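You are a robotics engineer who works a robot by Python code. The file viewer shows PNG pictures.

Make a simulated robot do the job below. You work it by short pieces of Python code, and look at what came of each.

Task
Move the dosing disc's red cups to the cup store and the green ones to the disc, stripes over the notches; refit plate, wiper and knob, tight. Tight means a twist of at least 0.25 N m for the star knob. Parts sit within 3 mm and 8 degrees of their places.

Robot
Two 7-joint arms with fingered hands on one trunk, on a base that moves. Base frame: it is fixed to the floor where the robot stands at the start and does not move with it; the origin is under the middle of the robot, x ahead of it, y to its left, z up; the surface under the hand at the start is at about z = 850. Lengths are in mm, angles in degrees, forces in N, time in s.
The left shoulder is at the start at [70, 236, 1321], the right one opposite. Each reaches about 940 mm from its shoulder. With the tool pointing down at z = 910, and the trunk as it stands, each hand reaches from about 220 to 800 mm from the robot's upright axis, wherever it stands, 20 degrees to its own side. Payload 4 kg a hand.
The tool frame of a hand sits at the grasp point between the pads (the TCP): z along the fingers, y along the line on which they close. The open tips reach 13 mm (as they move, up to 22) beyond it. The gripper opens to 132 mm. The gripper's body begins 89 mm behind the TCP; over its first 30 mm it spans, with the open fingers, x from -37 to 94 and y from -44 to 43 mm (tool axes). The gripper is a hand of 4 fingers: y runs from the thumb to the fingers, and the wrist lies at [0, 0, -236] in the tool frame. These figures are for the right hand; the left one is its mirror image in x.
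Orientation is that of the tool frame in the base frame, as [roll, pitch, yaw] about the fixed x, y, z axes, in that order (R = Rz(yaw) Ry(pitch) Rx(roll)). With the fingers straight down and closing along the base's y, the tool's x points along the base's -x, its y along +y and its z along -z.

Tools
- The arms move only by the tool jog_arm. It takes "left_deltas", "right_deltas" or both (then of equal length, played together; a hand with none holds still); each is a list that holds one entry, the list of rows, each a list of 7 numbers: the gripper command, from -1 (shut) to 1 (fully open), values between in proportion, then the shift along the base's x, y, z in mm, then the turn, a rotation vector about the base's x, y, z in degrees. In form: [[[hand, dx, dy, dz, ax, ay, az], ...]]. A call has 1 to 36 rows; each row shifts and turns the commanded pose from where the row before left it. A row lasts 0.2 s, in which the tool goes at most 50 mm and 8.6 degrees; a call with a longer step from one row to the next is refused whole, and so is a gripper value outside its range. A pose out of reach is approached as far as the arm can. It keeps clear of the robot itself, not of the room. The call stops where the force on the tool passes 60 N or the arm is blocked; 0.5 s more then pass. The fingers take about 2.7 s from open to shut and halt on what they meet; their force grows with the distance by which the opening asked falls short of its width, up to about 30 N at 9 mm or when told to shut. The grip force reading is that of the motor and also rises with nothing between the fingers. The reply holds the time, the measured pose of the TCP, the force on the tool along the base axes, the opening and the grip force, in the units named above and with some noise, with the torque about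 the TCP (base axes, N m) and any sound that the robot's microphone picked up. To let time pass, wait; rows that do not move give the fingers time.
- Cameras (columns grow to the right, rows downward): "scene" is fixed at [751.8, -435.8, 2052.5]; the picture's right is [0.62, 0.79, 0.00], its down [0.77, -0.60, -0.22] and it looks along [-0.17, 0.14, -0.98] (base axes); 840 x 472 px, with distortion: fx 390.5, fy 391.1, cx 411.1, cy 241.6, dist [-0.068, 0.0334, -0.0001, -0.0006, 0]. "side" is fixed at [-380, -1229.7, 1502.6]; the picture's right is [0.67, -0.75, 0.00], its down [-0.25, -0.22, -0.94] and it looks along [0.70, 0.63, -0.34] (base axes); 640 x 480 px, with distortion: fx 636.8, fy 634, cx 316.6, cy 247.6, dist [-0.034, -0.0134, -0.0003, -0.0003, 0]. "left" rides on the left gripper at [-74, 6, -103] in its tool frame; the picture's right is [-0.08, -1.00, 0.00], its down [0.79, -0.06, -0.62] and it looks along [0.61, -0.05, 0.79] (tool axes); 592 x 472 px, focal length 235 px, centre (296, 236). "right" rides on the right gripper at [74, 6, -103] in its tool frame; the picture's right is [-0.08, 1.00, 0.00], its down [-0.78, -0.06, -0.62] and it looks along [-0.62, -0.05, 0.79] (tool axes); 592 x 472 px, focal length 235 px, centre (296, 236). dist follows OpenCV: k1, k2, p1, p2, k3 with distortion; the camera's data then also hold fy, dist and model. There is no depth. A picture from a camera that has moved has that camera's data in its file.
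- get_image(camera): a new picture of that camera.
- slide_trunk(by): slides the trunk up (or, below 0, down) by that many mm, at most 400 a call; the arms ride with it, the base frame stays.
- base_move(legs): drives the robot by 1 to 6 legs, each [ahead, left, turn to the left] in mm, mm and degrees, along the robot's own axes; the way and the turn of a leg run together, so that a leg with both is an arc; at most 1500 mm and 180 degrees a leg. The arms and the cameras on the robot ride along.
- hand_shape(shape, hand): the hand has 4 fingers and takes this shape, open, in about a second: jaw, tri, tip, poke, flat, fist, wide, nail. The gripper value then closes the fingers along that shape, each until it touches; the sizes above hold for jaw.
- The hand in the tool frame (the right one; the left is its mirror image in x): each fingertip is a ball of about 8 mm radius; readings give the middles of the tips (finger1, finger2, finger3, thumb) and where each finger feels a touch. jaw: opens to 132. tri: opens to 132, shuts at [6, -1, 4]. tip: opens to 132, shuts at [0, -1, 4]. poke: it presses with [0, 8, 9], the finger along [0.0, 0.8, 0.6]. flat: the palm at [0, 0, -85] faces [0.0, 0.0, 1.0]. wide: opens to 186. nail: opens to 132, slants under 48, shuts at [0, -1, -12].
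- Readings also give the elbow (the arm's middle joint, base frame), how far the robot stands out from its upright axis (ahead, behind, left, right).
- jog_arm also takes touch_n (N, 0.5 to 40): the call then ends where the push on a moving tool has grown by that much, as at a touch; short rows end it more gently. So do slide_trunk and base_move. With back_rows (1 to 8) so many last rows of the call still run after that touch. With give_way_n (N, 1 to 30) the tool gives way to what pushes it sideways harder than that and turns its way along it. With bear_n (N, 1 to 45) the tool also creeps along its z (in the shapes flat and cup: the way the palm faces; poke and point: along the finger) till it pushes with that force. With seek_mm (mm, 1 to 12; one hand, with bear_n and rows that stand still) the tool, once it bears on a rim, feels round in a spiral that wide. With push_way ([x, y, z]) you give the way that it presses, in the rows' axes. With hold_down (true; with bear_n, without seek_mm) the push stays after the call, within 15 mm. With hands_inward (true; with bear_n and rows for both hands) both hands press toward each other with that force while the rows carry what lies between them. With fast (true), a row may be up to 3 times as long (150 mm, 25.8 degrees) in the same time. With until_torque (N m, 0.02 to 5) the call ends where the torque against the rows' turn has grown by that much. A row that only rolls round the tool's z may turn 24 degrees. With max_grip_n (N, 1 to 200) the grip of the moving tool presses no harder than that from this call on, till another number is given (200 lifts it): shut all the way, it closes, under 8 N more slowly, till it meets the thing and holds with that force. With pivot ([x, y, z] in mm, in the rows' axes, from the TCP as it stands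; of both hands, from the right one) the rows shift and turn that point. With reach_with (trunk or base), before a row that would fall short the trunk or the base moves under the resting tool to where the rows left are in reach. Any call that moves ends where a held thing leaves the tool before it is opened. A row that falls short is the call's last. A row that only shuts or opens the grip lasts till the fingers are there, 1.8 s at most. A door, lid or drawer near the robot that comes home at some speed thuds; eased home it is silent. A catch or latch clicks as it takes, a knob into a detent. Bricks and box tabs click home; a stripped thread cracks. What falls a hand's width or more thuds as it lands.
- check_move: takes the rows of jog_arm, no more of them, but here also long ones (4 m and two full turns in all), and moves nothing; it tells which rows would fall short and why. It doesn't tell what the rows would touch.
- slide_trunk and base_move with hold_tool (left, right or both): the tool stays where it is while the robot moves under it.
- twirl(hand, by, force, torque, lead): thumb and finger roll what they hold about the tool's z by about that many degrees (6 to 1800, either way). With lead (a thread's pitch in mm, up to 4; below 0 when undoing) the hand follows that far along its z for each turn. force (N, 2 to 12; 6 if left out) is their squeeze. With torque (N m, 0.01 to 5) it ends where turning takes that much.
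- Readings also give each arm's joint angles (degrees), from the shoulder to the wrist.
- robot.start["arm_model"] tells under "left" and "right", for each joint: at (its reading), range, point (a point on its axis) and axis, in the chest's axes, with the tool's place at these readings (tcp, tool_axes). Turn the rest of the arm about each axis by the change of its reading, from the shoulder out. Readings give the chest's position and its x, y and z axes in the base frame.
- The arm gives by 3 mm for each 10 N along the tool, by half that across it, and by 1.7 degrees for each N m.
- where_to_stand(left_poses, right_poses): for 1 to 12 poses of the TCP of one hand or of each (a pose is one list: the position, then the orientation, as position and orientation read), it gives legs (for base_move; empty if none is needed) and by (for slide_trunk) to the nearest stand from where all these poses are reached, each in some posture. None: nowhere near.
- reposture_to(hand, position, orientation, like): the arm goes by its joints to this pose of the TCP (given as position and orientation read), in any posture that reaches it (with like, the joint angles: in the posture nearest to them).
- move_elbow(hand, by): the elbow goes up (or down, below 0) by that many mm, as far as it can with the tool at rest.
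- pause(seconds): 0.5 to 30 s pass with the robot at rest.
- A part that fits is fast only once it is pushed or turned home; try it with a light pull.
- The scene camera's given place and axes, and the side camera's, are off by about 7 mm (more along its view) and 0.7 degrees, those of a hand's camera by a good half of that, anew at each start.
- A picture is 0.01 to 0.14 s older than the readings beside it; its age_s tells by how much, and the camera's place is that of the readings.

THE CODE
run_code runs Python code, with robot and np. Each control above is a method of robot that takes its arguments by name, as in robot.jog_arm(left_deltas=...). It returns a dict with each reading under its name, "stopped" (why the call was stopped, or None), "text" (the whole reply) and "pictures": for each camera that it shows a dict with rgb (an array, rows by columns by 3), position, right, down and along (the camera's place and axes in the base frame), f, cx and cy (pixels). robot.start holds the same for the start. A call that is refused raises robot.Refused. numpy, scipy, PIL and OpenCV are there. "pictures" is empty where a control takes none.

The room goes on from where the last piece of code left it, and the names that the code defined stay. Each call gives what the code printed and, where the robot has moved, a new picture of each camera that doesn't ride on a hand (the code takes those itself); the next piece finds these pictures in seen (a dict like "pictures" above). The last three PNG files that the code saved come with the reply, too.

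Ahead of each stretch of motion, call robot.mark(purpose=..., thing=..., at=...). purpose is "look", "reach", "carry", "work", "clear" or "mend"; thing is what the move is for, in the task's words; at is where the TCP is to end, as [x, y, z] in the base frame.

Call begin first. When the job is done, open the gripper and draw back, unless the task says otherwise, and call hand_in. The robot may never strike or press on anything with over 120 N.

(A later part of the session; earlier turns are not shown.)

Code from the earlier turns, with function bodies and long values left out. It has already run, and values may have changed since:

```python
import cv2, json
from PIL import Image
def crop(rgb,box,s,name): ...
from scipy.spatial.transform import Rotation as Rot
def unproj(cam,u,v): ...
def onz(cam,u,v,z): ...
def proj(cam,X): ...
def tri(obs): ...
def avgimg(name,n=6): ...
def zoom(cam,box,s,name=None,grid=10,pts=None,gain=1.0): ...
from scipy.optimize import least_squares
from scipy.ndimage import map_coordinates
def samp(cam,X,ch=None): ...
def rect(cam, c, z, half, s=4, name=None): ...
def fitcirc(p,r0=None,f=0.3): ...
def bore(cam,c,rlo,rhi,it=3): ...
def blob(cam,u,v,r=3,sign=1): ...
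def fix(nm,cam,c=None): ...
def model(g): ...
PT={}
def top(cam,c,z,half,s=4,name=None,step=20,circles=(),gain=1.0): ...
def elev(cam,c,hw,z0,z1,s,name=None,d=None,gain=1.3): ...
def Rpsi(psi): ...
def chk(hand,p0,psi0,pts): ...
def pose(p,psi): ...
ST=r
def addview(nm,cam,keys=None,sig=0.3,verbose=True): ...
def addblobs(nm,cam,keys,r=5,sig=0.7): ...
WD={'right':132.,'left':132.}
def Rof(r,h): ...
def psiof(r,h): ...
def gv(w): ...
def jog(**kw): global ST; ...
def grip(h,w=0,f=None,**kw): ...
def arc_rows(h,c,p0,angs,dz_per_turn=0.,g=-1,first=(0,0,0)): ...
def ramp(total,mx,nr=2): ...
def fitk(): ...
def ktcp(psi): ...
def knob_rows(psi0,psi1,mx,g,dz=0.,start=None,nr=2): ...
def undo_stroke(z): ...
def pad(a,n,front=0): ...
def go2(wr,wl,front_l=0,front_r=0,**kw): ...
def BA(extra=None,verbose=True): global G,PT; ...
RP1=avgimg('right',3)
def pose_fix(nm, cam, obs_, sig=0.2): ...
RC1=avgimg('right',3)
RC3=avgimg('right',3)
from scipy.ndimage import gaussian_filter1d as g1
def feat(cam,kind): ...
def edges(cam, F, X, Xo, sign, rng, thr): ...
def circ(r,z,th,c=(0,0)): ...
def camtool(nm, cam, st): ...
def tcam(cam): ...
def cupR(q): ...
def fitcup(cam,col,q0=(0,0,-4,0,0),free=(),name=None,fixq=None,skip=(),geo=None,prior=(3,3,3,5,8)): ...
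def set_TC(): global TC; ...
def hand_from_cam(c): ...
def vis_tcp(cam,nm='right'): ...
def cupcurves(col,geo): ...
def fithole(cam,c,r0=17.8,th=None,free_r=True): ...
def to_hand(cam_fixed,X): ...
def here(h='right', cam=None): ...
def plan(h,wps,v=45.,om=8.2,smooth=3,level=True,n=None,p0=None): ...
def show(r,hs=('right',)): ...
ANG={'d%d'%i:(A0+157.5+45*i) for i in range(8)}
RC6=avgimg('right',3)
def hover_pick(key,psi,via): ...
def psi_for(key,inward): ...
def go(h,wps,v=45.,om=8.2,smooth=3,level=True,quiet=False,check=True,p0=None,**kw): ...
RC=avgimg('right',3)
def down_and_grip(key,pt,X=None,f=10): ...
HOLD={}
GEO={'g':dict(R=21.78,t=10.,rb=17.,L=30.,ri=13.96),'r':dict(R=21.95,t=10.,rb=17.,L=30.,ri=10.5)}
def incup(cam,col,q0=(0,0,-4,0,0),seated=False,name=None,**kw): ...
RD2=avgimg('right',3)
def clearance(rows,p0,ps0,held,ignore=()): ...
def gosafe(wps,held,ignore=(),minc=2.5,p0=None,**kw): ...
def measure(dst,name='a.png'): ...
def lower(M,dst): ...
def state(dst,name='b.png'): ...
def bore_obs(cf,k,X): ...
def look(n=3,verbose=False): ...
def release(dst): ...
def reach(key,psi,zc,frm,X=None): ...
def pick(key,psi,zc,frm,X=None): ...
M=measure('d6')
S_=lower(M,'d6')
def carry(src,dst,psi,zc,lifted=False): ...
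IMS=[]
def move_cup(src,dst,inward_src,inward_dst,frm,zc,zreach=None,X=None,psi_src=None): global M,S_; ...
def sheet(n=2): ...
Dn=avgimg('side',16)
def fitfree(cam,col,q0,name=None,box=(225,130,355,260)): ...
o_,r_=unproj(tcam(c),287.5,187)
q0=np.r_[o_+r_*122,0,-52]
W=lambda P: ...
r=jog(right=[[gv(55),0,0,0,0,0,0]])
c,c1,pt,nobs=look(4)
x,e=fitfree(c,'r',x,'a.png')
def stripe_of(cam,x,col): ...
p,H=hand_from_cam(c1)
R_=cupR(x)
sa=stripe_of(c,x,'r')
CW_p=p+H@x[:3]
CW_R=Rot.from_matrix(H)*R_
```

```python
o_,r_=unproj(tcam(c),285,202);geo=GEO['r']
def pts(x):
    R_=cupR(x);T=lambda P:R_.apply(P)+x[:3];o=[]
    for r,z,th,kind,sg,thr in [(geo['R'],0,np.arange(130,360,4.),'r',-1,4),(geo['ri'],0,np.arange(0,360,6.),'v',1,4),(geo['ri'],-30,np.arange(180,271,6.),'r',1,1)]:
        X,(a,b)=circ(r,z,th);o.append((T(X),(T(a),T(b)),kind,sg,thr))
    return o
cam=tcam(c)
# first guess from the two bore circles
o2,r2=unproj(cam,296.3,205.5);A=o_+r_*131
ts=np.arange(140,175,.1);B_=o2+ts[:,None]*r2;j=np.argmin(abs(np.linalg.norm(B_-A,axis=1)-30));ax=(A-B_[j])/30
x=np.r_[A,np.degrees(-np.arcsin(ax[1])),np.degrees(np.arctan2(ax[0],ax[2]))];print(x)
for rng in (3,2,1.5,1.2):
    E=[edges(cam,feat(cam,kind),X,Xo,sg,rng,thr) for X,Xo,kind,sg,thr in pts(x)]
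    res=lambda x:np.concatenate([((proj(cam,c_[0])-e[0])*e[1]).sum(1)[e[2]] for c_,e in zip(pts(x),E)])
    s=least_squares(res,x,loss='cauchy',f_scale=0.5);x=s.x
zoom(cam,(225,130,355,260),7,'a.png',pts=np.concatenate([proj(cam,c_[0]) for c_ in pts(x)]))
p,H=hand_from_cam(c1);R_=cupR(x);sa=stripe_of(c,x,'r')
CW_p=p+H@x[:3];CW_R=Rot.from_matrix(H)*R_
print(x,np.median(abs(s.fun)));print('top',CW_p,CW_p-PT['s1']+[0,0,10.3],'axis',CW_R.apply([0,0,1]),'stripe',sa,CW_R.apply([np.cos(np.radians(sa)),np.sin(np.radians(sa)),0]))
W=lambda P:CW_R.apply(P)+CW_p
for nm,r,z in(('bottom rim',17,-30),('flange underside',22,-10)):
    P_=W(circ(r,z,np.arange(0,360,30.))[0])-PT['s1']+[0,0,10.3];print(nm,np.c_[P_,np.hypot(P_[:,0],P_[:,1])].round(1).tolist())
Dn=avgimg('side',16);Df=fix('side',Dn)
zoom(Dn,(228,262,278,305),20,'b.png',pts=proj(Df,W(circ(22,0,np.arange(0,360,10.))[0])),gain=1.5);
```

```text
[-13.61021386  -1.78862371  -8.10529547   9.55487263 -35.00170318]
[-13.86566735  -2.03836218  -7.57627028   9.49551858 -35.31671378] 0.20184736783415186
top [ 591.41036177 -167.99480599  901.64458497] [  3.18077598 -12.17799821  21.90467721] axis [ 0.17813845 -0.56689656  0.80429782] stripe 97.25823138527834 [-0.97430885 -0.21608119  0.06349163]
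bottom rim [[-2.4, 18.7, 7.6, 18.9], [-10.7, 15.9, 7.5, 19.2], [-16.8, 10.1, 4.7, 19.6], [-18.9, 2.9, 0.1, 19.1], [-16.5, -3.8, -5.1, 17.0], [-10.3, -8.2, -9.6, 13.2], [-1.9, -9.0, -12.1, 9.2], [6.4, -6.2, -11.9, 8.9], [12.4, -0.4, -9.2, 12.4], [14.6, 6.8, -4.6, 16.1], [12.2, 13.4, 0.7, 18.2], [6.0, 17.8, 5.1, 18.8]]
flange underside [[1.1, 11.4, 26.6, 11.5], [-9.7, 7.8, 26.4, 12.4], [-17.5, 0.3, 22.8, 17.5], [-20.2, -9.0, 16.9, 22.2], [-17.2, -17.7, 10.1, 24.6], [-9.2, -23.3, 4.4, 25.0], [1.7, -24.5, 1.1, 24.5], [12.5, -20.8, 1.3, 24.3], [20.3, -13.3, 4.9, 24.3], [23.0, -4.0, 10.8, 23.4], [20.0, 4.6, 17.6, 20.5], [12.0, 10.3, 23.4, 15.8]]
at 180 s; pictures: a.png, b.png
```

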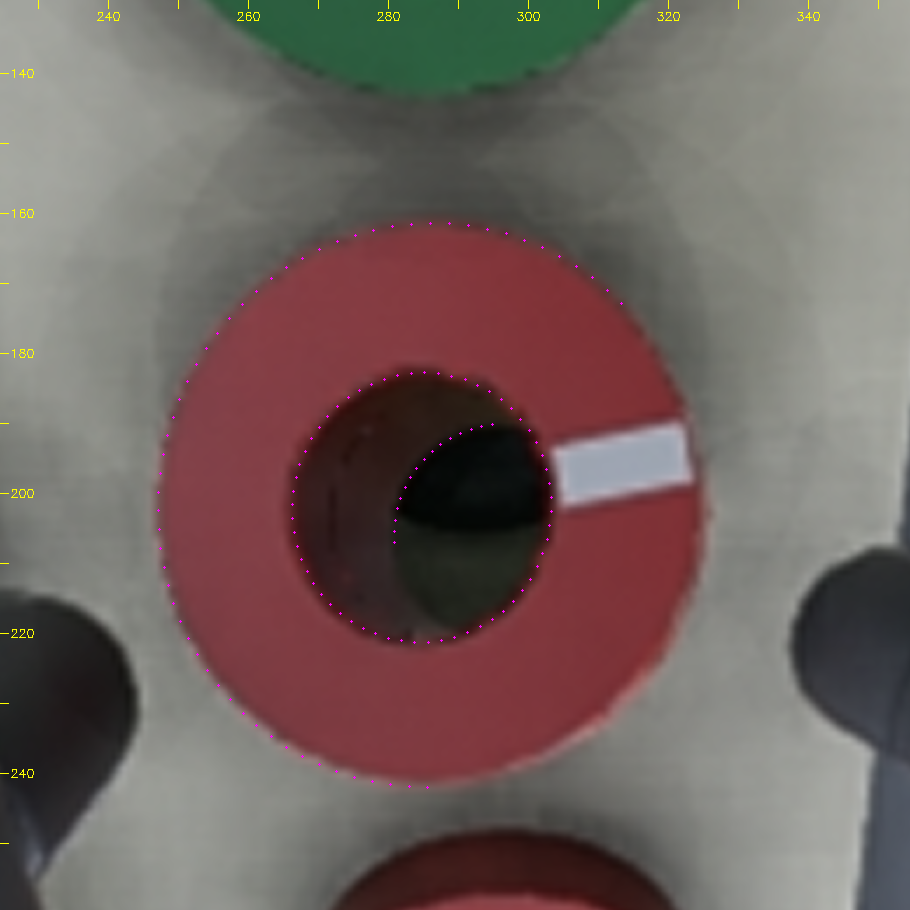

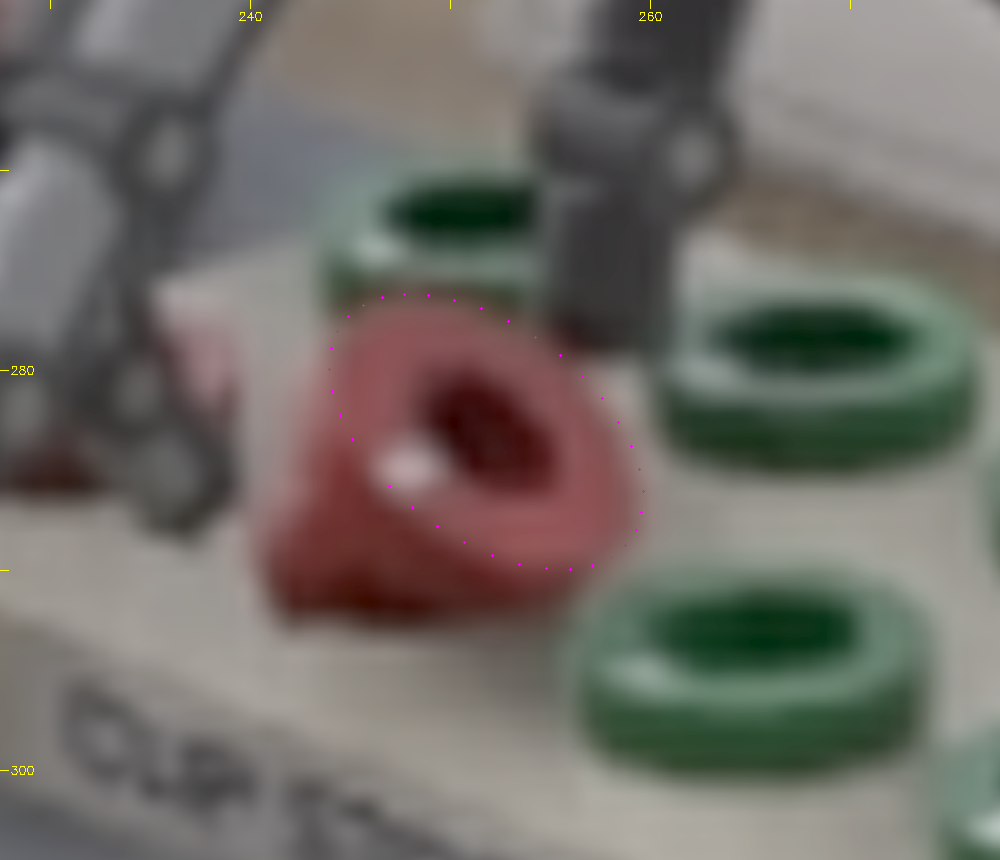

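```python
def pose_rows(p0,H0,p1,H1,g,n):
    rv=(H1*H0.inv()).as_rotvec();w=np.ones(n)
    if n>2: w[0]=w[-1]=0.5
    w/=w.sum();return np.array([[g,*((np.array(p1)-p0)*a),*np.degrees(rv*a)] for a in w])
zc_=CW_R.apply([0,0,1]);yv=np.cross(zc_,[0,0,1]);yv/=np.linalg.norm(yv);print(yv)
Ht=Rot.from_matrix(np.c_[np.cross(yv,zc_),yv,zc_]);Pt=CW_p+2.8*zc_
rows=pose_rows(p,Rot.from_matrix(H),Pt,Ht,gv(55),7);print(rows.round(1))
t=robot.check_move(right_deltas=[rows.tolist()])['text'];print(t)
assert 'every row' in t
robot.mark(purpose='mend',thing='red cup',at=Pt.tolist())
r=jog(right=rows,touch_n=4);show(r)
c,c1,pt,nobs=look(4);print(pt-Pt,nobs)
f=incup(c,'r',q0=(0,0,-3,0,0),seated=True,name='a.png');print(f)
```

```text
[-0.9540077  -0.29978212  0.        ]
[[-0.2  0.2 -1.3 -0.4  3.   0.5  1.3]
 [-0.2  0.5 -2.6 -0.9  6.   1.   2.6]
 [-0.2  0.5 -2.6 -0.9  6.   1.   2.6]
 [-0.2  0.5 -2.6 -0.9  6.   1.   2.6]
 [-0.2  0.5 -2.6 -0.9  6.   1.   2.6]
 [-0.2  0.5 -2.6 -0.9  6.   1.   2.6]
 [-0.2  0.2 -1.3 -0.4  3.   0.5  1.3]]
every row is in reach
right fingertips at the last pose, as now bent (base frame): [[501.0, -224.0, 899.0], [557.0, -176.0, 899.0], [492.0, -187.0, 925.0], [626.0, -155.0, 900.0]]
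t=182.0 right p=[592.4, -169.9, 903.4] psi=107.6 tilt=(-10.1,32.5) F=[-0.5, 0.4, 0.1] T=[0.0, -0.01, 0.01] w=54.3 gf=0.1 touch=None
[ 1.17777534 -1.07155064  0.30720942] 0
{'q': array([ 2.9753008 ,  0.44658556, -5.63141913, -0.96557591, -0.16114623]), 'free': {}, 'n': [37, 57, 11], 'err': np.float64(0.19), 'stripe': np.float64(81.86762270531786), 'bottom': array([  3.05966468,  -0.05896488, -35.6270405 ])}
at 182 s; pictures: scene, side, a.png
```

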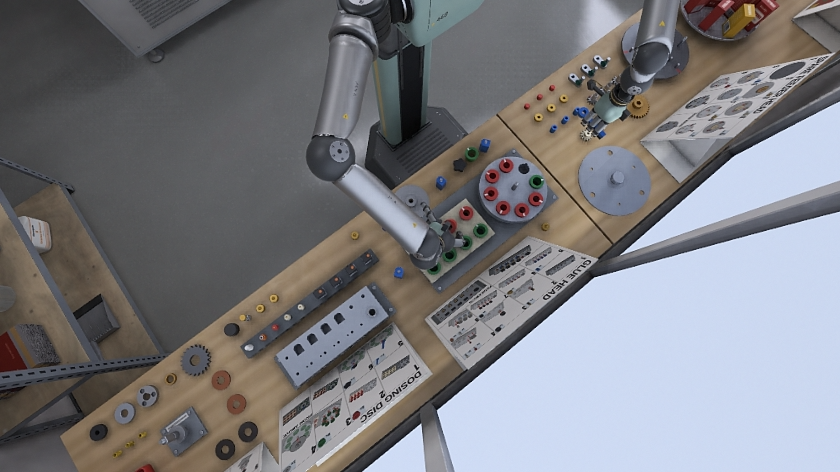

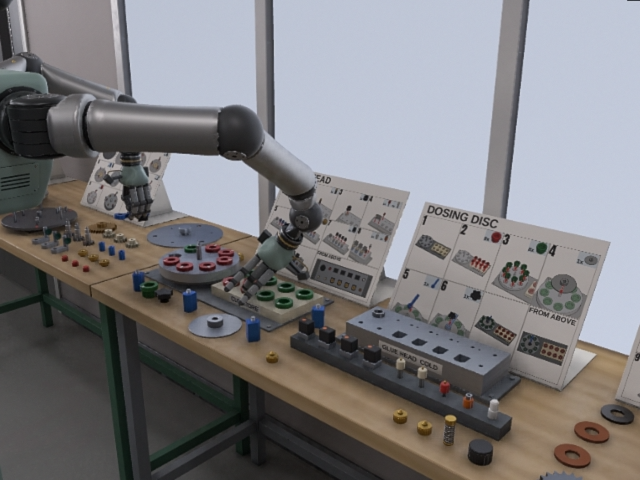

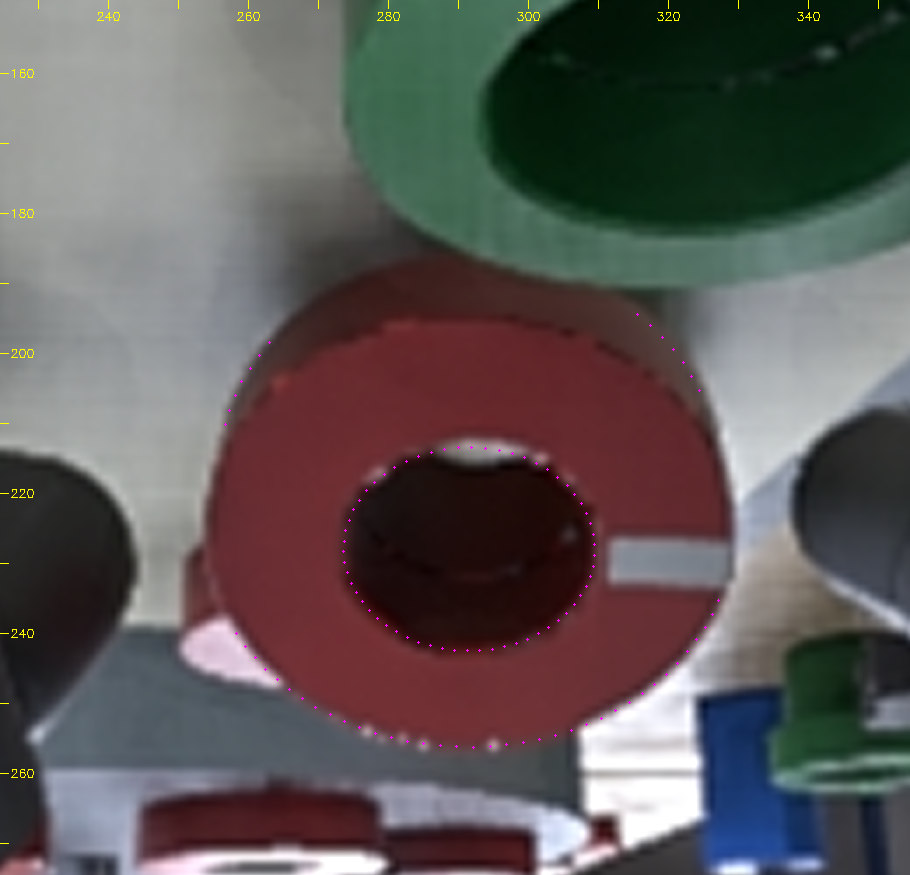

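```python
p,H=hand_from_cam(c1);d=H@np.array([2.0,0.2,-2.0])
r=jog(right=[[gv(50),*d,0,0,0],[-1,0,0,0,0,0,0]],max_grip_n=10);show(r);WD['right']=0
c,c1,pt,nobs=look(4)
f=incup(c,'r',q0=(0.5,0.4,-3.2,0,0),seated=True,name='a.png');print(f)
```

```text
t=183.7 right p=[591.5, -166.2, 903.3] psi=107.5 tilt=(-10.1,32.5) F=[-0.2, 0.5, -0.6] T=[0.02, 0.01, -0.04] w=37.7 gf=9.9 touch=[None, [-0.5, 21.5, 4.3], None, [0.9, -22.1, 3.8]]
{'q': array([ 0.14957536, -0.44578421, -3.12057123, -0.81550333, -0.97093373]), 'free': {}, 'n': [36, 51, 9], 'err': np.float64(0.18), 'stripe': np.float64(80.10255397597497), 'bottom': array([  0.65787925,  -0.87276634, -33.11322555])}
at 184 s; pictures: scene, side, a.png
```

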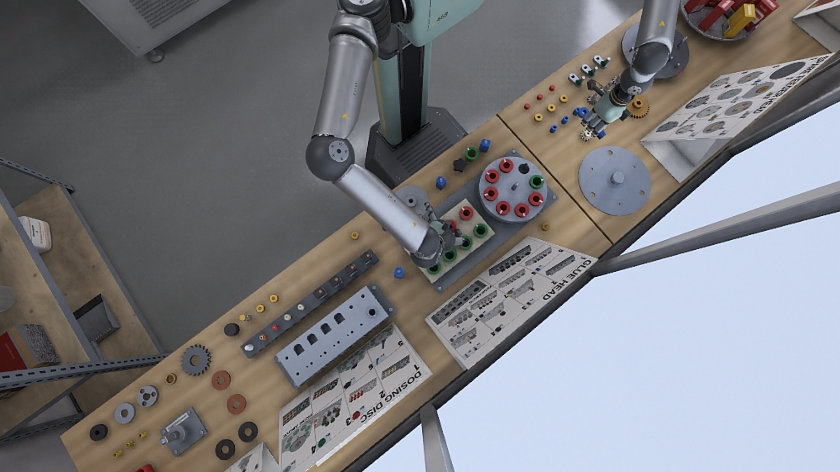

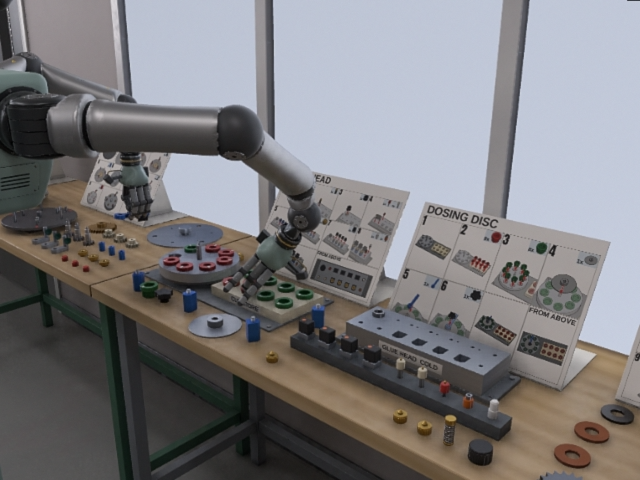

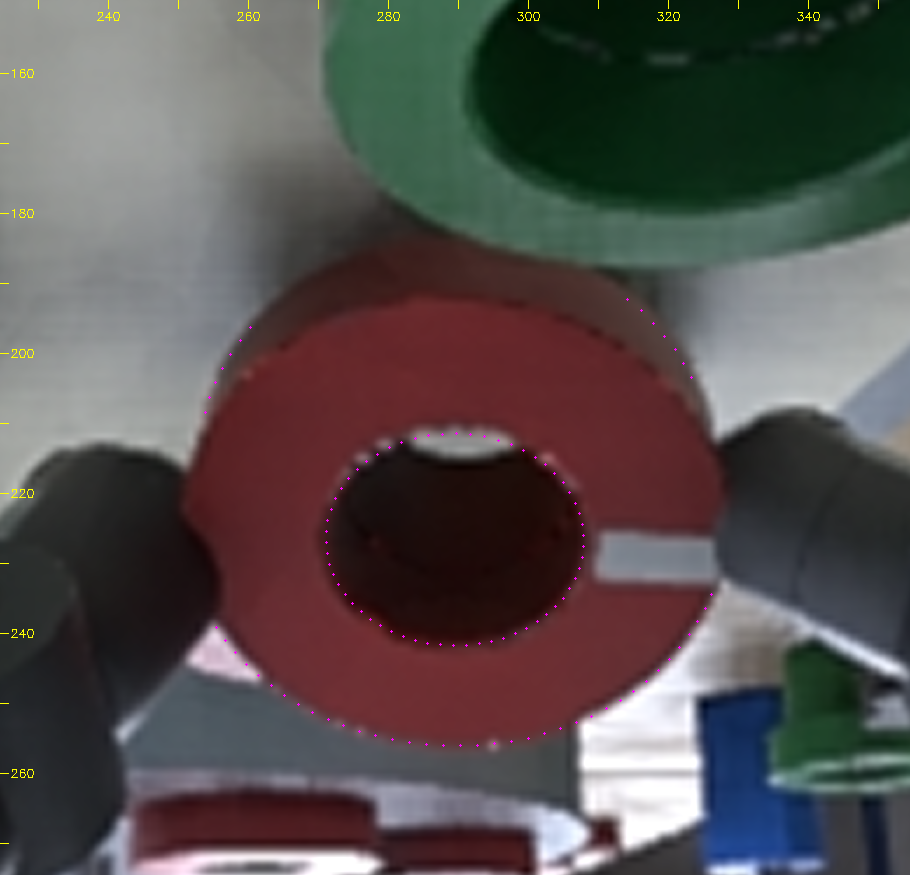

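```python
p,H=hand_from_cam(c1);H0=Rot.from_matrix(H);HOLD['q']=f['q']
psi=ANG['s1']-f['stripe'];H1=Rot.from_euler('z',psi,degrees=True)
P1=np.r_[PT['s1'][:2]-H1.apply([*f['q'][:2],0])[:2],922.]
up=np.array([[-1,0,-a*0.15,a,0,0,0] for a in(3,5,6,6)]);pm=p+up[:,1:4].sum(0)
rows=np.r_[up,pose_rows(pm,H0,P1,H1,-1,7)]
t=robot.check_move(right_deltas=[rows.tolist()])['text'];assert 'every row' in t,t
robot.mark(purpose='mend',thing='red cup',at=[*P1[:2],894])
r=jog(right=rows);show(r)
M=measure('s1')
```

```text
t=186.4 right p=[589.3, -154.2, 923.6] psi=99.6 tilt=(0.1,0.0) F=[0.1, 0.3, -0.6] T=[0.01, 0.03, 0.0] w=37.7 gf=9.8 touch=[None, [-1.1, 21.0, 5.3], None, [1.6, -22.1, 3.9]]
  cup in hand [-0.76 -0.16 -1.95 -0.09  0.06] err 0.14 n [22, 56, 13, 31]; gap 10.3; model-bottom [-1.2  1.1] hole-edge [-1.03  0.84] (hole-model [ 0.07 -0.07], n 56) model-top [-1.    1.07] turn -0.4 landmarks 4
at 186 s; pictures: scene, side, a.png
```

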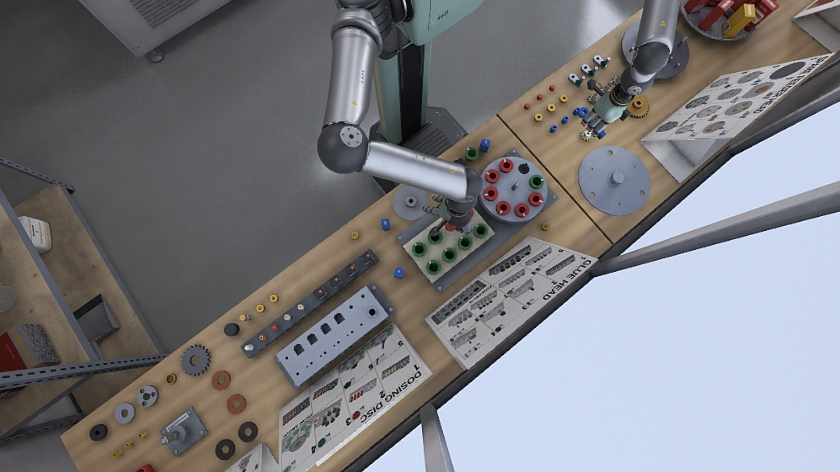

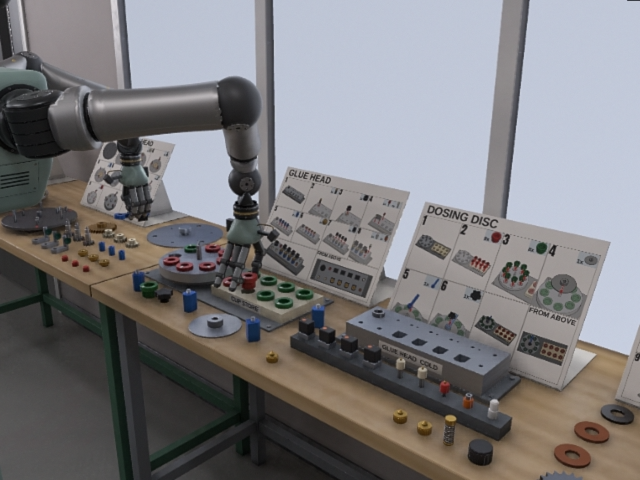

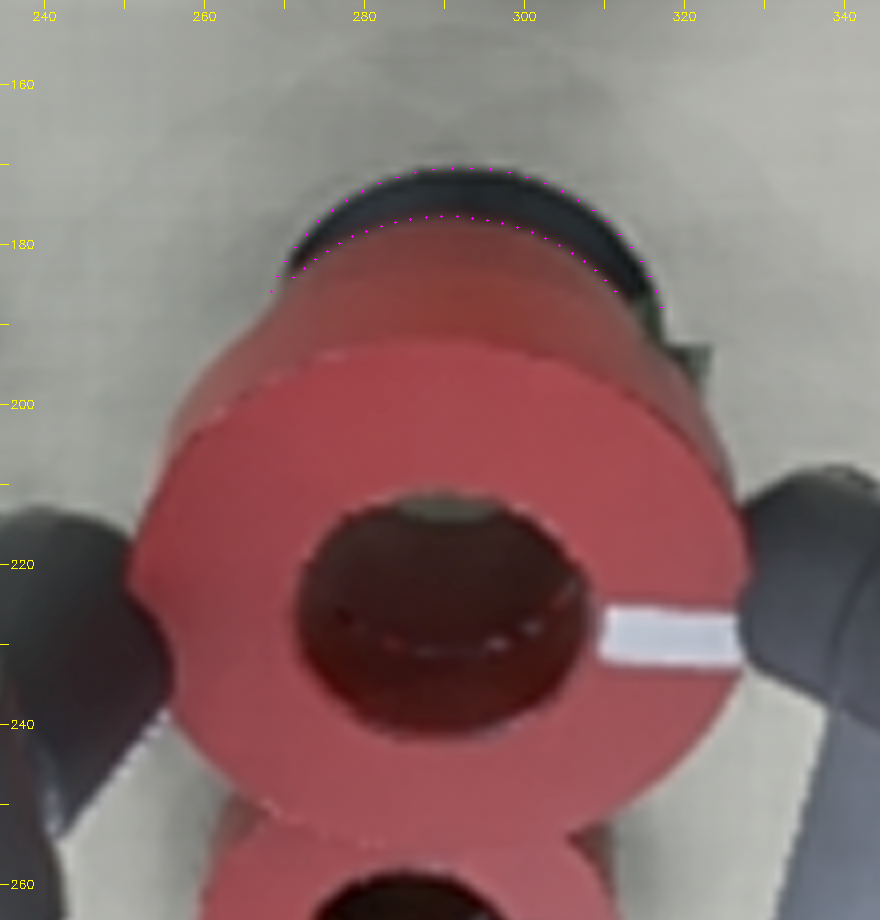

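```python
def feat(cam,kind):
    c=cam.setdefault('_f',{})
    if kind not in c:
        I=cam['rgb'].astype(float)
        if kind.isupper(): I=(I/255)**2.2*255*2.5
        c[kind]={'v':I.max(-1),'l':I.mean(-1),'m':I.min(-1),'g':I[...,1]-I[...,0],'r':I[...,0]-I[...,1]}[kind.lower()]
    return c[kind]
def radii(cam,X,col):
    out=[];az=np.degrees(np.arctan2(*(cam['position']-X)[1::-1]))
    for kind in(col,col.upper()):
        th=az+180+np.arange(-100,101,4.);x=np.r_[X[:2],22]
        for rng in(2.5,1.5):
            X_,Xo=circ(x[2],X[2],th,X[:2]);E=edges(cam,feat(cam,kind),X_,Xo,-1,rng,2)
            pp=np.array([onz(cam,*e,X[2]) for e in E[0][E[2]]]);rr=np.linalg.norm(pp[:,:2]-X[:2],axis=1);x[2]=np.median(rr)
        out.append(x[2].round(2))
    for kind in('v','V'):
        th=np.arange(0,360,5.);r0=14 if col=='g' else 10.5
        X_,Xo=circ(r0,X[2],th,X[:2]);E=edges(cam,feat(cam,kind),X_,Xo,1,2,2)
        pp=np.array([onz(cam,*e,X[2]) for e in E[0][E[2]]]);q,e=fitcirc(pp[:,:2]);out.append(q[2].round(2))
    return out
for nm,c_,ks in(('RC1',RC1,[('s0','g'),('s1','g'),('s5','g')]),('RP1',RP1,[('d1','r'),('d2','r'),('d3','r'),('d4','r')]),('RC',RC,[('d6','r'),('d7','r'),('d0','r')]),('M',M['cam'],[('s2','g'),('s6','g')])):
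    c1_=vis_tcp(c_)[0] if nm!='M' else fix('right',c_)
    for k,col in ks:
        b=bore(c1_,PT[k],(9.5 if col=='g' else 6),(18 if col=='g' else 15))[0];print(nm,k,col,round(np.linalg.norm(b-c1_['position'])),radii(c1_,b,col))
```

```text
RC1 s0 g 137 [np.float64(21.72), np.float64(22.21), np.float64(13.97), np.float64(14.18)]
RC1 s1 g 112 [np.float64(21.83), np.float64(22.05), np.float64(13.93), np.float64(14.04)]
RC1 s5 g 136 [np.float64(21.85), np.float64(22.21), np.float64(14.0), np.float64(14.33)]
RP1 d1 r 149 [np.float64(21.91), np.float64(22.2), np.float64(10.47), np.float64(10.61)]
RP1 d2 r 127 [np.float64(22.01), np.float64(22.0), np.float64(10.43), np.float64(10.57)]
RP1 d3 r 131 [np.float64(21.81), np.float64(22.0), np.float64(10.54), np.float64(10.73)]
RP1 d4 r 157 [np.float64(21.98), np.float64(22.2), np.float64(10.49), np.float64(10.72)]
RC d6 r 156 [np.float64(22.0), np.float64(22.03), np.float64(10.47), np.float64(10.69)]
RC d7 r 141 [np.float64(22.07), np.float64(22.09), np.float64(10.48), np.float64(10.64)]
RC d0 r 160 [np.float64(22.11), np.float64(22.12), np.float64(10.43), np.float64(10.53)]
M s2 g 138 [np.float64(21.8), np.float64(22.01), np.float64(13.89), np.float64(14.07)]
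M s6 g 152 [np.float64(21.74), np.float64(22.01), np.float64(14.01), np.float64(14.2)]
at 186 s; pictures: none, as the robot has not moved
```

```python
GEO['r'].update(ri=10.47,R=21.9);GEO['g'].update(ri=13.96,R=21.8)
for k,cc in (('now',M['cam']),('now2',avgimg('right',8))):
    print(k,incup(cc,'r',q0=(0,0,-2.5,0,0),free=('R',),prior=(3,3,3,2,2)))
print('ref d6 pick (true z -4.15)',incup(RD2,'r',q0=(0,0,-4,0,0),free=('R',),prior=(3,3,3,2,2)))
print('ref s0 pick (true z -4.1)',incup(RC3,'g',q0=(2,0,-4,0,0),free=('R',),prior=(3,3,3,2,2)))
print('ref spare',incup(RC6,'g',q0=(2,0,-4,0,0),free=('R',),prior=(3,3,3,2,2)))
```

```text
now {'q': array([-1.16004808, -0.10976208, -1.34299055, -0.06725332, -0.25365499]), 'free': {'R': np.float64(21.74)}, 'n': [21, 57, 14, 31], 'err': np.float64(0.14), 'stripe': np.float64(80.75042172323991), 'bottom': array([ -1.02723516,  -0.14497583, -31.34267589])}
now2 {'q': array([-1.14273938, -0.1014299 , -1.36442593, -0.10641644, -0.21885594]), 'free': {'R': np.float64(21.76)}, 'n': [21, 56, 13, 31], 'err': np.float64(0.14), 'stripe': np.float64(80.71101607205787), 'bottom': array([ -1.02814715,  -0.15714939, -31.36415533])}
ref d6 pick (true z -4.15) {'q': array([-1.57860612,  0.92252314, -2.98978511, -1.41399127, -0.50342443]), 'free': {'R': np.float64(21.58)}, 'n': [26, 53, 14, 31], 'err': np.float64(0.16), 'stripe': np.float64(88.54166774848937), 'bottom': array([ -1.31509737,   0.18223419, -32.97949227])}
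ref s0 pick (true z -4.1) {'q': array([ 1.69189734,  0.70373379, -2.95906006, -0.5968075 , -0.52771705]), 'free': {'R': np.float64(21.6)}, 'n': [37, 50, 13, 31, 21, 21], 'err': np.float64(0.17), 'stripe': np.float64(88.90043005624206), 'bottom': array([  1.96819044,   0.39125176, -32.95616021])}
ref spare {'q': array([ 3.05787585, -0.13252053, -4.38521369,  0.2838045 ,  0.29824159]), 'free': {'R': np.float64(22.06)}, 'n': [37, 50, 11, 31, 21, 21], 'err': np.float64(0.14), 'stripe': np.float64(89.37793402466569), 'bottom': array([  2.90171954,   0.01607855, -34.38443924])}
at 186 s; pictures: none, as the robot has not moved
```

```python
def measure(dst,name='a.png'):
    c,c1,pt,nobs=look(4);col=HOLD['col'];q0=np.array(HOLD['q'],float);q0[2]=HOLD['z']
    f=incup(c,col,q0=q0,free=('R',),prior=(2,2,0.04,2,2))
    p,H=hand_from_cam(c1);B=p+H@f['bottom'];Tp=p+H@f['q'][:3];zs=PT[dst][2]-10.0
    az=np.degrees(np.arctan2(*(c1['position']-PT[dst])[1::-1]))
    h,n,e=fithole(c1,np.r_[PT[dst][:2],zs],r0=17.8,th=az+np.arange(-55,56,2.),free_r=False)
    psi=np.degrees(np.arctan2(H[1,0],H[0,0]));da=(ANG[dst]-(psi+f['stripe'])+180)%360-180
    gap=B[2]-zs;hm=h[:2]-PT[dst][:2]
    if gap>4 and np.linalg.norm(hm)<0.8: HOLD['hm']=0.5*hm
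    d=PT[dst][:2]+HOLD.get('hm',0)-B[:2]
    print(f"  in hand {f['q'].round(2)} R {f['free']['R']} bottom {f['bottom'].round(2)}; gap {gap:.1f}; to go {d.round(2)} (hole-model {hm.round(2)}) turn {da:.1f} landmarks {nobs}")
    if name:
        pts=np.r_[proj(c1,circ(17.8,zs,az+np.arange(-70,71,5.),PT[dst][:2])[0]),proj(c1,circ(17.0,B[2],az+np.arange(-48,49,4.),B[:2])[0])]
        zoom(c,(235,150,345,265),8,name,pts=pts,gain=1.2)
    return dict(d=d,gap=gap,da=da,top=Tp,f=f,pt=pt,cam=c,hm=hm)
def stage1(M):
    d=M['d'];a=M['gap']-1.4
    return jog(right=[[-1,d[0],d[1],-a*0.4,0,0,M['da']],[-1,0,0,-a*0.4,0,0,0],[-1,0,0,-a*0.2,0,0,0]])
def stage2(M):
    d=M['d'];a=M['gap']+1.7
    rows=[[-1,d[0],d[1],0,0,0,0]] if np.linalg.norm(d)>0.2 else []
    return jog(right=rows+[[-1,0,0,-a/2,0,0,0]]*2)
def stage3(M,dst):
    rest=M['gap']+20.3;n=int(np.ceil((rest-3)/3.5))
    r=jog(right=[[-1,0,0,-(rest-3)/n,0,0,0]]*n+[[-1,0,0,-1.8,0,0,0]]*2,touch_n=2.0);show(r)
    return state(dst)
HOLD['z']=-2.5;HOLD.pop('hm',None)
M0=measure('s1',None);stage1(M0)
M1=measure('s1')
```

```text
in hand [-0.44 -0.21 -2.49 -0.03  0.19] R 22.03 bottom [ -0.54  -0.23 -32.49]; gap 9.4; to go [-1.14  0.73] (hole-model [ 0.07 -0.25]) turn -0.2 landmarks 4
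  in hand [-1.2  -0.12 -1.3  -0.2  -0.36] R 21.75 bottom [ -1.01  -0.22 -31.3 ]; gap 2.4; to go [ 0.44 -0.41] (hole-model [-0.02 -0.26]) turn -0.1 landmarks 4
at 187 s; pictures: scene, side, a.png
```

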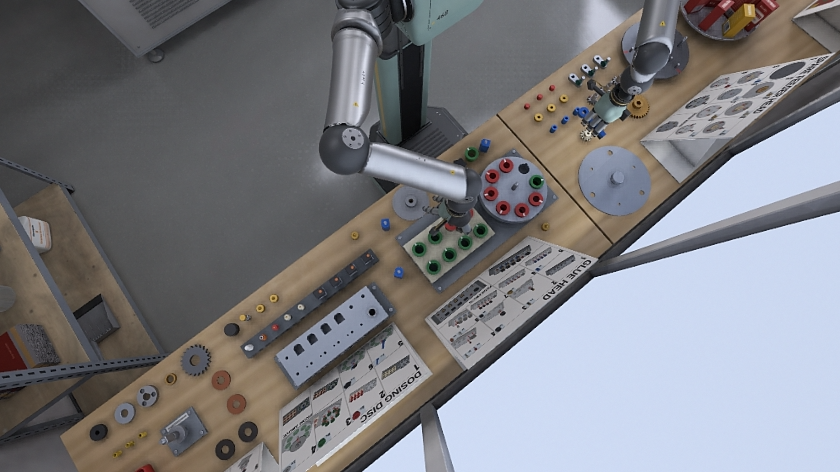

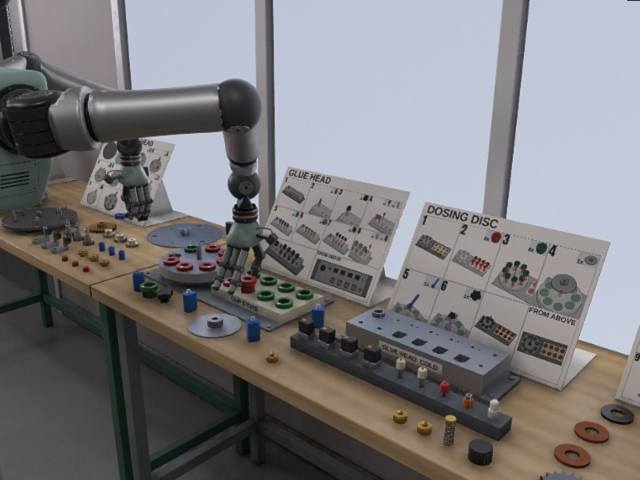

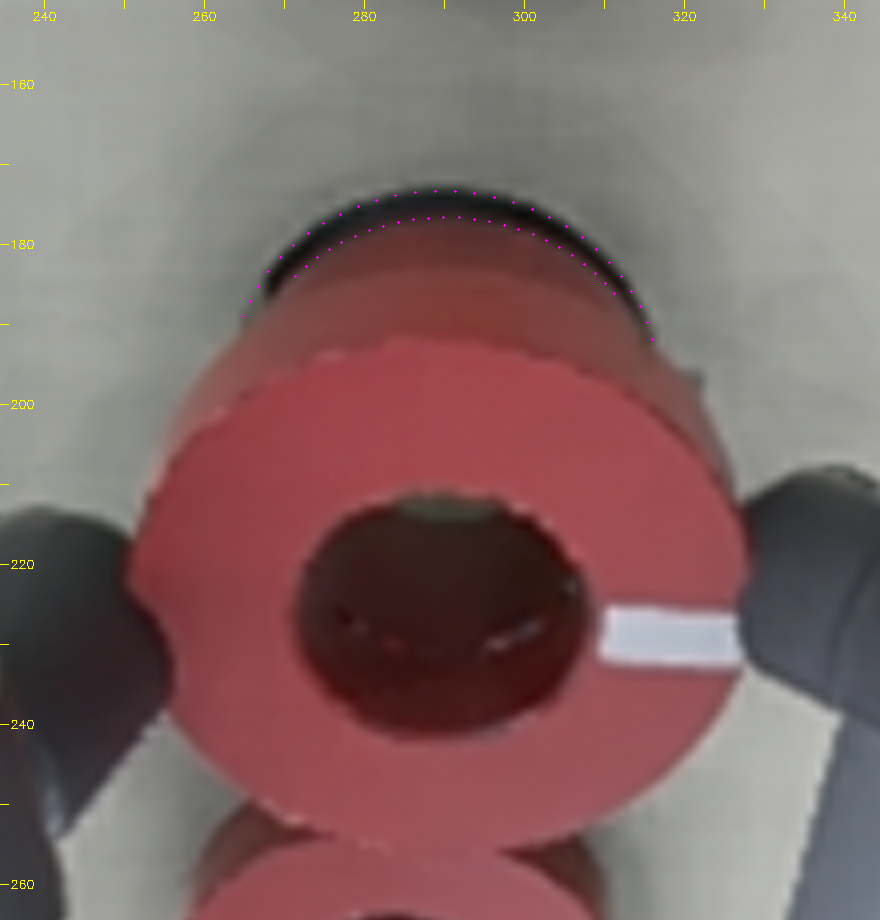

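```python
def fitcup(cam,col,q0=(0,0,-4,0,0),free=(),name=None,fixz=False,skip=(),geo=None,prior=(3,3,3,5,8)):
    cam=tcam(cam);geo=dict(geo);q0=np.array(q0,float)
    x=np.r_[q0,[geo[k] for k in free]].astype(float)
    def full(x):
        x=x.copy()
        if fixz: x[2]=q0[2]
        return x
    def pts(x):
        x=full(x);g=dict(geo);g.update(zip(free,x[5:]));R_=cupR(x);T=lambda P:R_.apply(P)+x[:3];o=[]
        for i,(r,z,th,kind,sg,thr) in enumerate(cupcurves(col,g)):
            if i in skip: continue
            X,(a,b)=circ(r,z,th);o.append((T(X),(T(a),T(b)),kind,sg,thr))
        return o
    for rng in (5,3,1.5,1.2):
        E=[edges(cam,feat(cam,kind),X,Xo,sg,rng,thr) for X,Xo,kind,sg,thr in pts(x)]
        def res(x): return np.r_[np.concatenate([((proj(cam,c[0])-e[0])*e[1]).sum(1)[e[2]] for c,e in zip(pts(x),E)]),(x[:5]-q0)/np.array(prior)*0.5]
        s=least_squares(res,x,loss='cauchy',f_scale=0.3 if rng<3 else 1.0);x=full(s.x)
    if name: zoom(cam,(225,150,355,275),7,name,pts=np.concatenate([proj(cam,c[0]) for c in pts(x)]))
    return dict(q=x[:5],free=dict(zip(free,x[5:].round(2))),n=[int(e[2].sum()) for e in E],err=np.median(np.abs(s.fun)).round(2),stripe=stripe_of(cam,x,col),bottom=cupR(x).apply([0,0,-geo['L']])+x[:3])
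def measure(dst,name='a.png'):
    c,c1,pt,nobs=look(4);col=HOLD['col'];q0=np.array(HOLD['q'],float);q0[2]=HOLD['z']
    f=incup(c,col,q0=q0,free=('R',),prior=(2,2,1,2,2),fixz=True)
    p,H=hand_from_cam(c1);B=p+H@f['bottom'];Tp=p+H@f['q'][:3];zs=PT[dst][2]-10.0
    az=np.degrees(np.arctan2(*(c1['position']-PT[dst])[1::-1]))
    h,n,e=fithole(c1,np.r_[PT[dst][:2],zs],r0=17.8,th=az+np.arange(-55,56,2.),free_r=False)
    psi=np.degrees(np.arctan2(H[1,0],H[0,0]));da=(ANG[dst]-(psi+f['stripe'])+180)%360-180
    gap=B[2]-zs;hm=h[:2]-PT[dst][:2]
    if gap>4 and np.linalg.norm(hm)<0.8: HOLD['hm']=0.5*hm
    d=PT[dst][:2]+HOLD.get('hm',0)-B[:2]
    print(f"  t {ST['t']} tcp {pt.round(2)} in hand {f['q'].round(2)} R {f['free']['R']} bottom {f['bottom'][:2].round(2)}; gap {gap:.1f}; to go {d.round(2)} (hole-model {hm.round(2)}) turn {da:.1f} lm {nobs}")
    if name:
        pts=np.r_[proj(c1,circ(17.8,zs,az+np.arange(-70,71,5.),PT[dst][:2])[0]),proj(c1,circ(17.0,B[2],az+np.arange(-48,49,4.),B[:2])[0])]
        zoom(c,(235,150,345,265),8,name,pts=pts,gain=1.2)
    return dict(d=d,gap=gap,da=da,top=Tp,f=f,pt=pt,cam=c,hm=hm)
M1=measure('s1',None)
ST=robot.pause(seconds=0.5);M1=measure('s1',None)
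print(M0['pt'],M0['d'])
```

```text
t 187.3 tcp [ 587.36 -154.53  913.69] in hand [-0.43 -0.24 -2.5  -0.14  0.2 ] R 22.04 bottom [-0.54 -0.32]; gap 1.2; to go [ 0.42 -0.89] (hole-model [-0.02 -0.26]) turn 0.3 lm 4
  t 187.8 tcp [ 587.46 -154.45  913.74] in hand [-0.44 -0.23 -2.5  -0.11  0.15] R 22.05 bottom [-0.52 -0.29]; gap 1.2; to go [ 0.35 -0.98] (hole-model [ 0.   -0.25]) turn 0.3 lm 4
[ 588.93701155 -156.16319089  921.95851323] [-1.13989555  0.72683636]
at 188 s; pictures: scene, side
```

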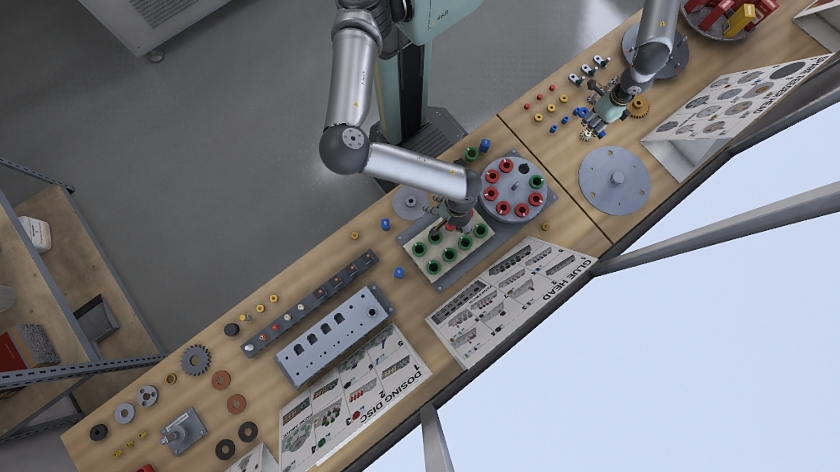

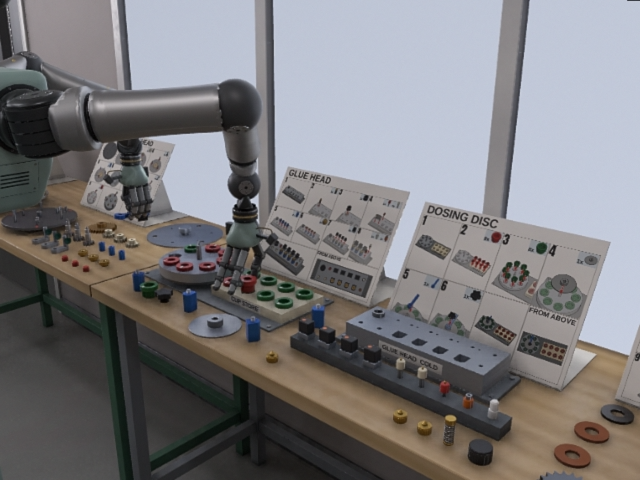

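```python
r=stage2(M1);show(r)
M2=measure('s1')
```

```text
t=188.7 right p=[587.9, -154.9, 911.2] psi=99.0 tilt=(0.1,0.2) F=[0.0, 0.4, -0.9] T=[-0.02, -0.02, 0.01] w=37.7 gf=9.7 touch=[None, [-1.5, 20.9, 5.1], None, [1.5, -21.8, 3.5]]
  t 188.7 tcp [ 588.65 -155.44  911.62] in hand [-0.4  -0.22 -2.5  -0.05 -0.2 ] R 22.04 bottom [-0.3  -0.24]; gap -0.9; to go [-0.73 -0.23] (hole-model [ 0.14 -0.45]) turn 0.0 lm 4
at 189 s; pictures: scene, side, a.png
```

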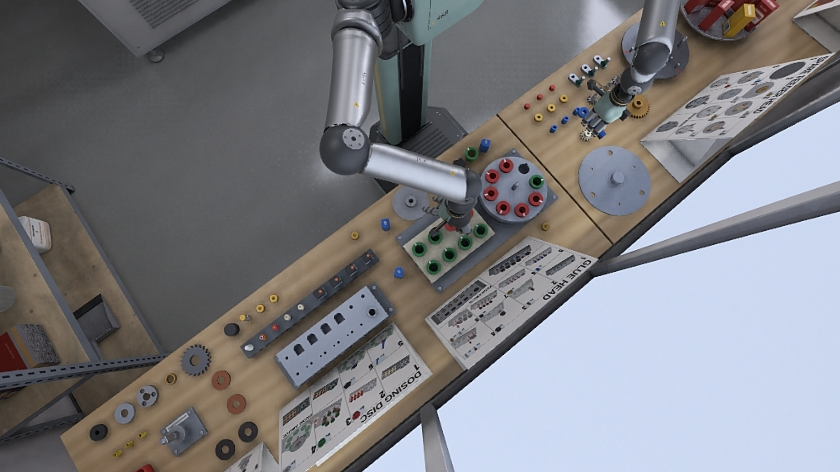

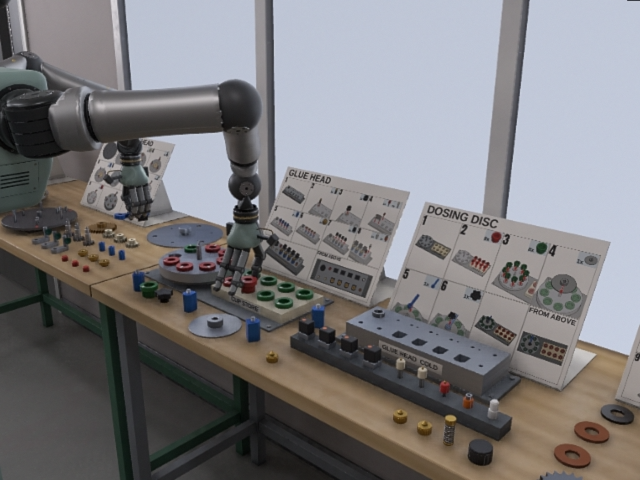

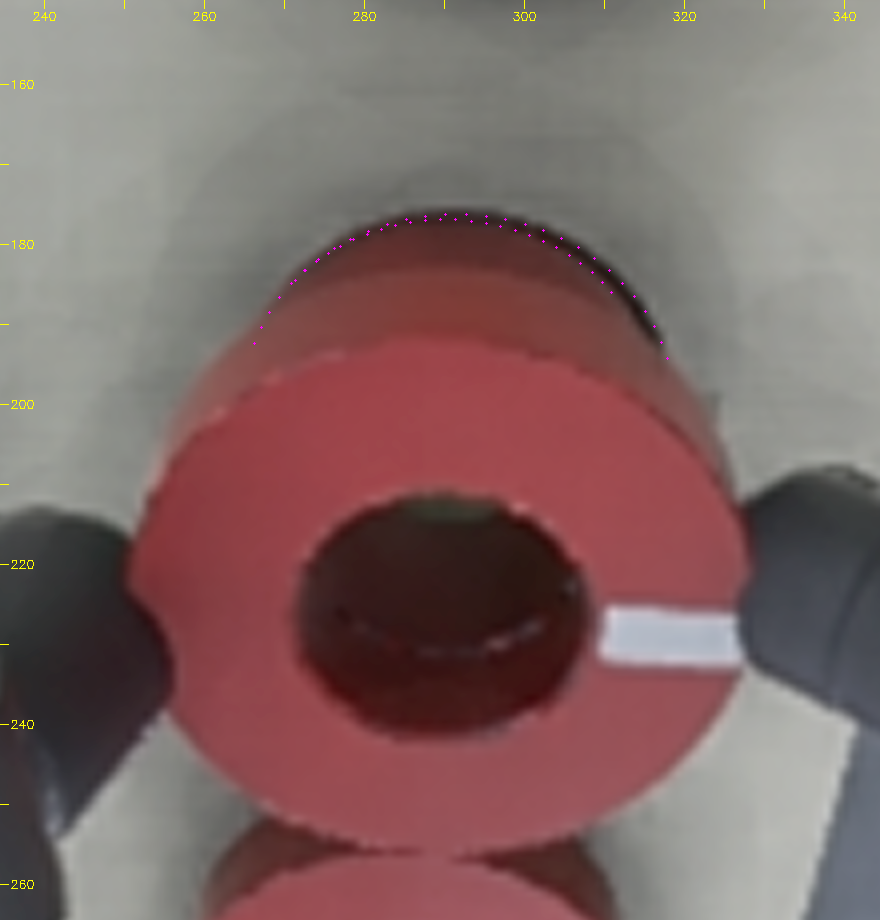

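```python
def shift_px(c0,c1_,col):
    # how far the held cup's top moved in the picture (bore and stripe region)
    a=feat(c0,col)[196:252,262:322].astype(np.float32);b=feat(c1_,col)[196:252,262:322].astype(np.float32)
    Wm=np.eye(2,3,dtype=np.float32);mask=np.zeros(a.shape,np.uint8);cv2.ellipse(mask,(29,28),(31,25),0,0,360,1,-1)
    try: cc,Wm=cv2.findTransformECC(a,b,Wm,cv2.MOTION_TRANSLATION,(3,60,1e-5),mask,3)
    except cv2.error: return np.array([9.,9.])
    return Wm[:,2].copy()
print(shift_px(M0['cam'],M1['cam'],'r'),shift_px(M1['cam'],M2['cam'],'r'))
r=jog(right=[[-1,-0.4,-0.1,-0.5,0,0,0],[-1,0,0,-2,0,0,0]]);show(r)
M3=measure('s1');sh=shift_px(M1['cam'],M3['cam'],'r');print(sh)
assert abs(sh[1])<0.8 and M3['gap']<-2
S_=stage3(M3,'s1')
```

```text
[0.00375038 0.04814388] [0.12455437 0.11591838]
t=189.3 right p=[587.3, -154.6, 908.6] psi=99.0 tilt=(0.1,0.2) F=[0.9, -0.6, -0.2] T=[0.0, -0.01, -0.04] w=37.7 gf=9.7 touch=[None, [-1.0, 21.2, 4.7], None, [1.5, -22.0, 4.2]]
  t 189.3 tcp [ 587.68 -156.28  908.3 ] in hand [-0.4  -0.19 -2.5  -0.9  -3.62] R 21.7 bottom [ 1.49 -0.66]; gap -4.2; to go [ 0.12 -1.25] (hole-model [-0.05 -0.45]) turn 0.0 lm 4
[ 0.01905541 -0.08479251]
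t=191.1 right p=[587.7, -154.3, 895.2] psi=99.0 tilt=(0.1,0.2) F=[-0.5, 0.3, 0.3] T=[0.01, 0.03, -0.02] w=37.4 gf=10.3 touch=[None, [-0.9, 22.2, 6.0], None, [0.7, -21.9, 4.8]]
   >> stopped in row 6 (right hand): the force on the tool changed by as much as was asked; the commanded pose now l []
  cup top - seat [ 0.08 -0.23  2.18] turn 0.4 in hand [-0.56 -0.14 -2.18 -0.46 -1.12] tcp [ 588.1 -155.5  894.4]
at 191 s; pictures: scene, side, a.png, b.png
```

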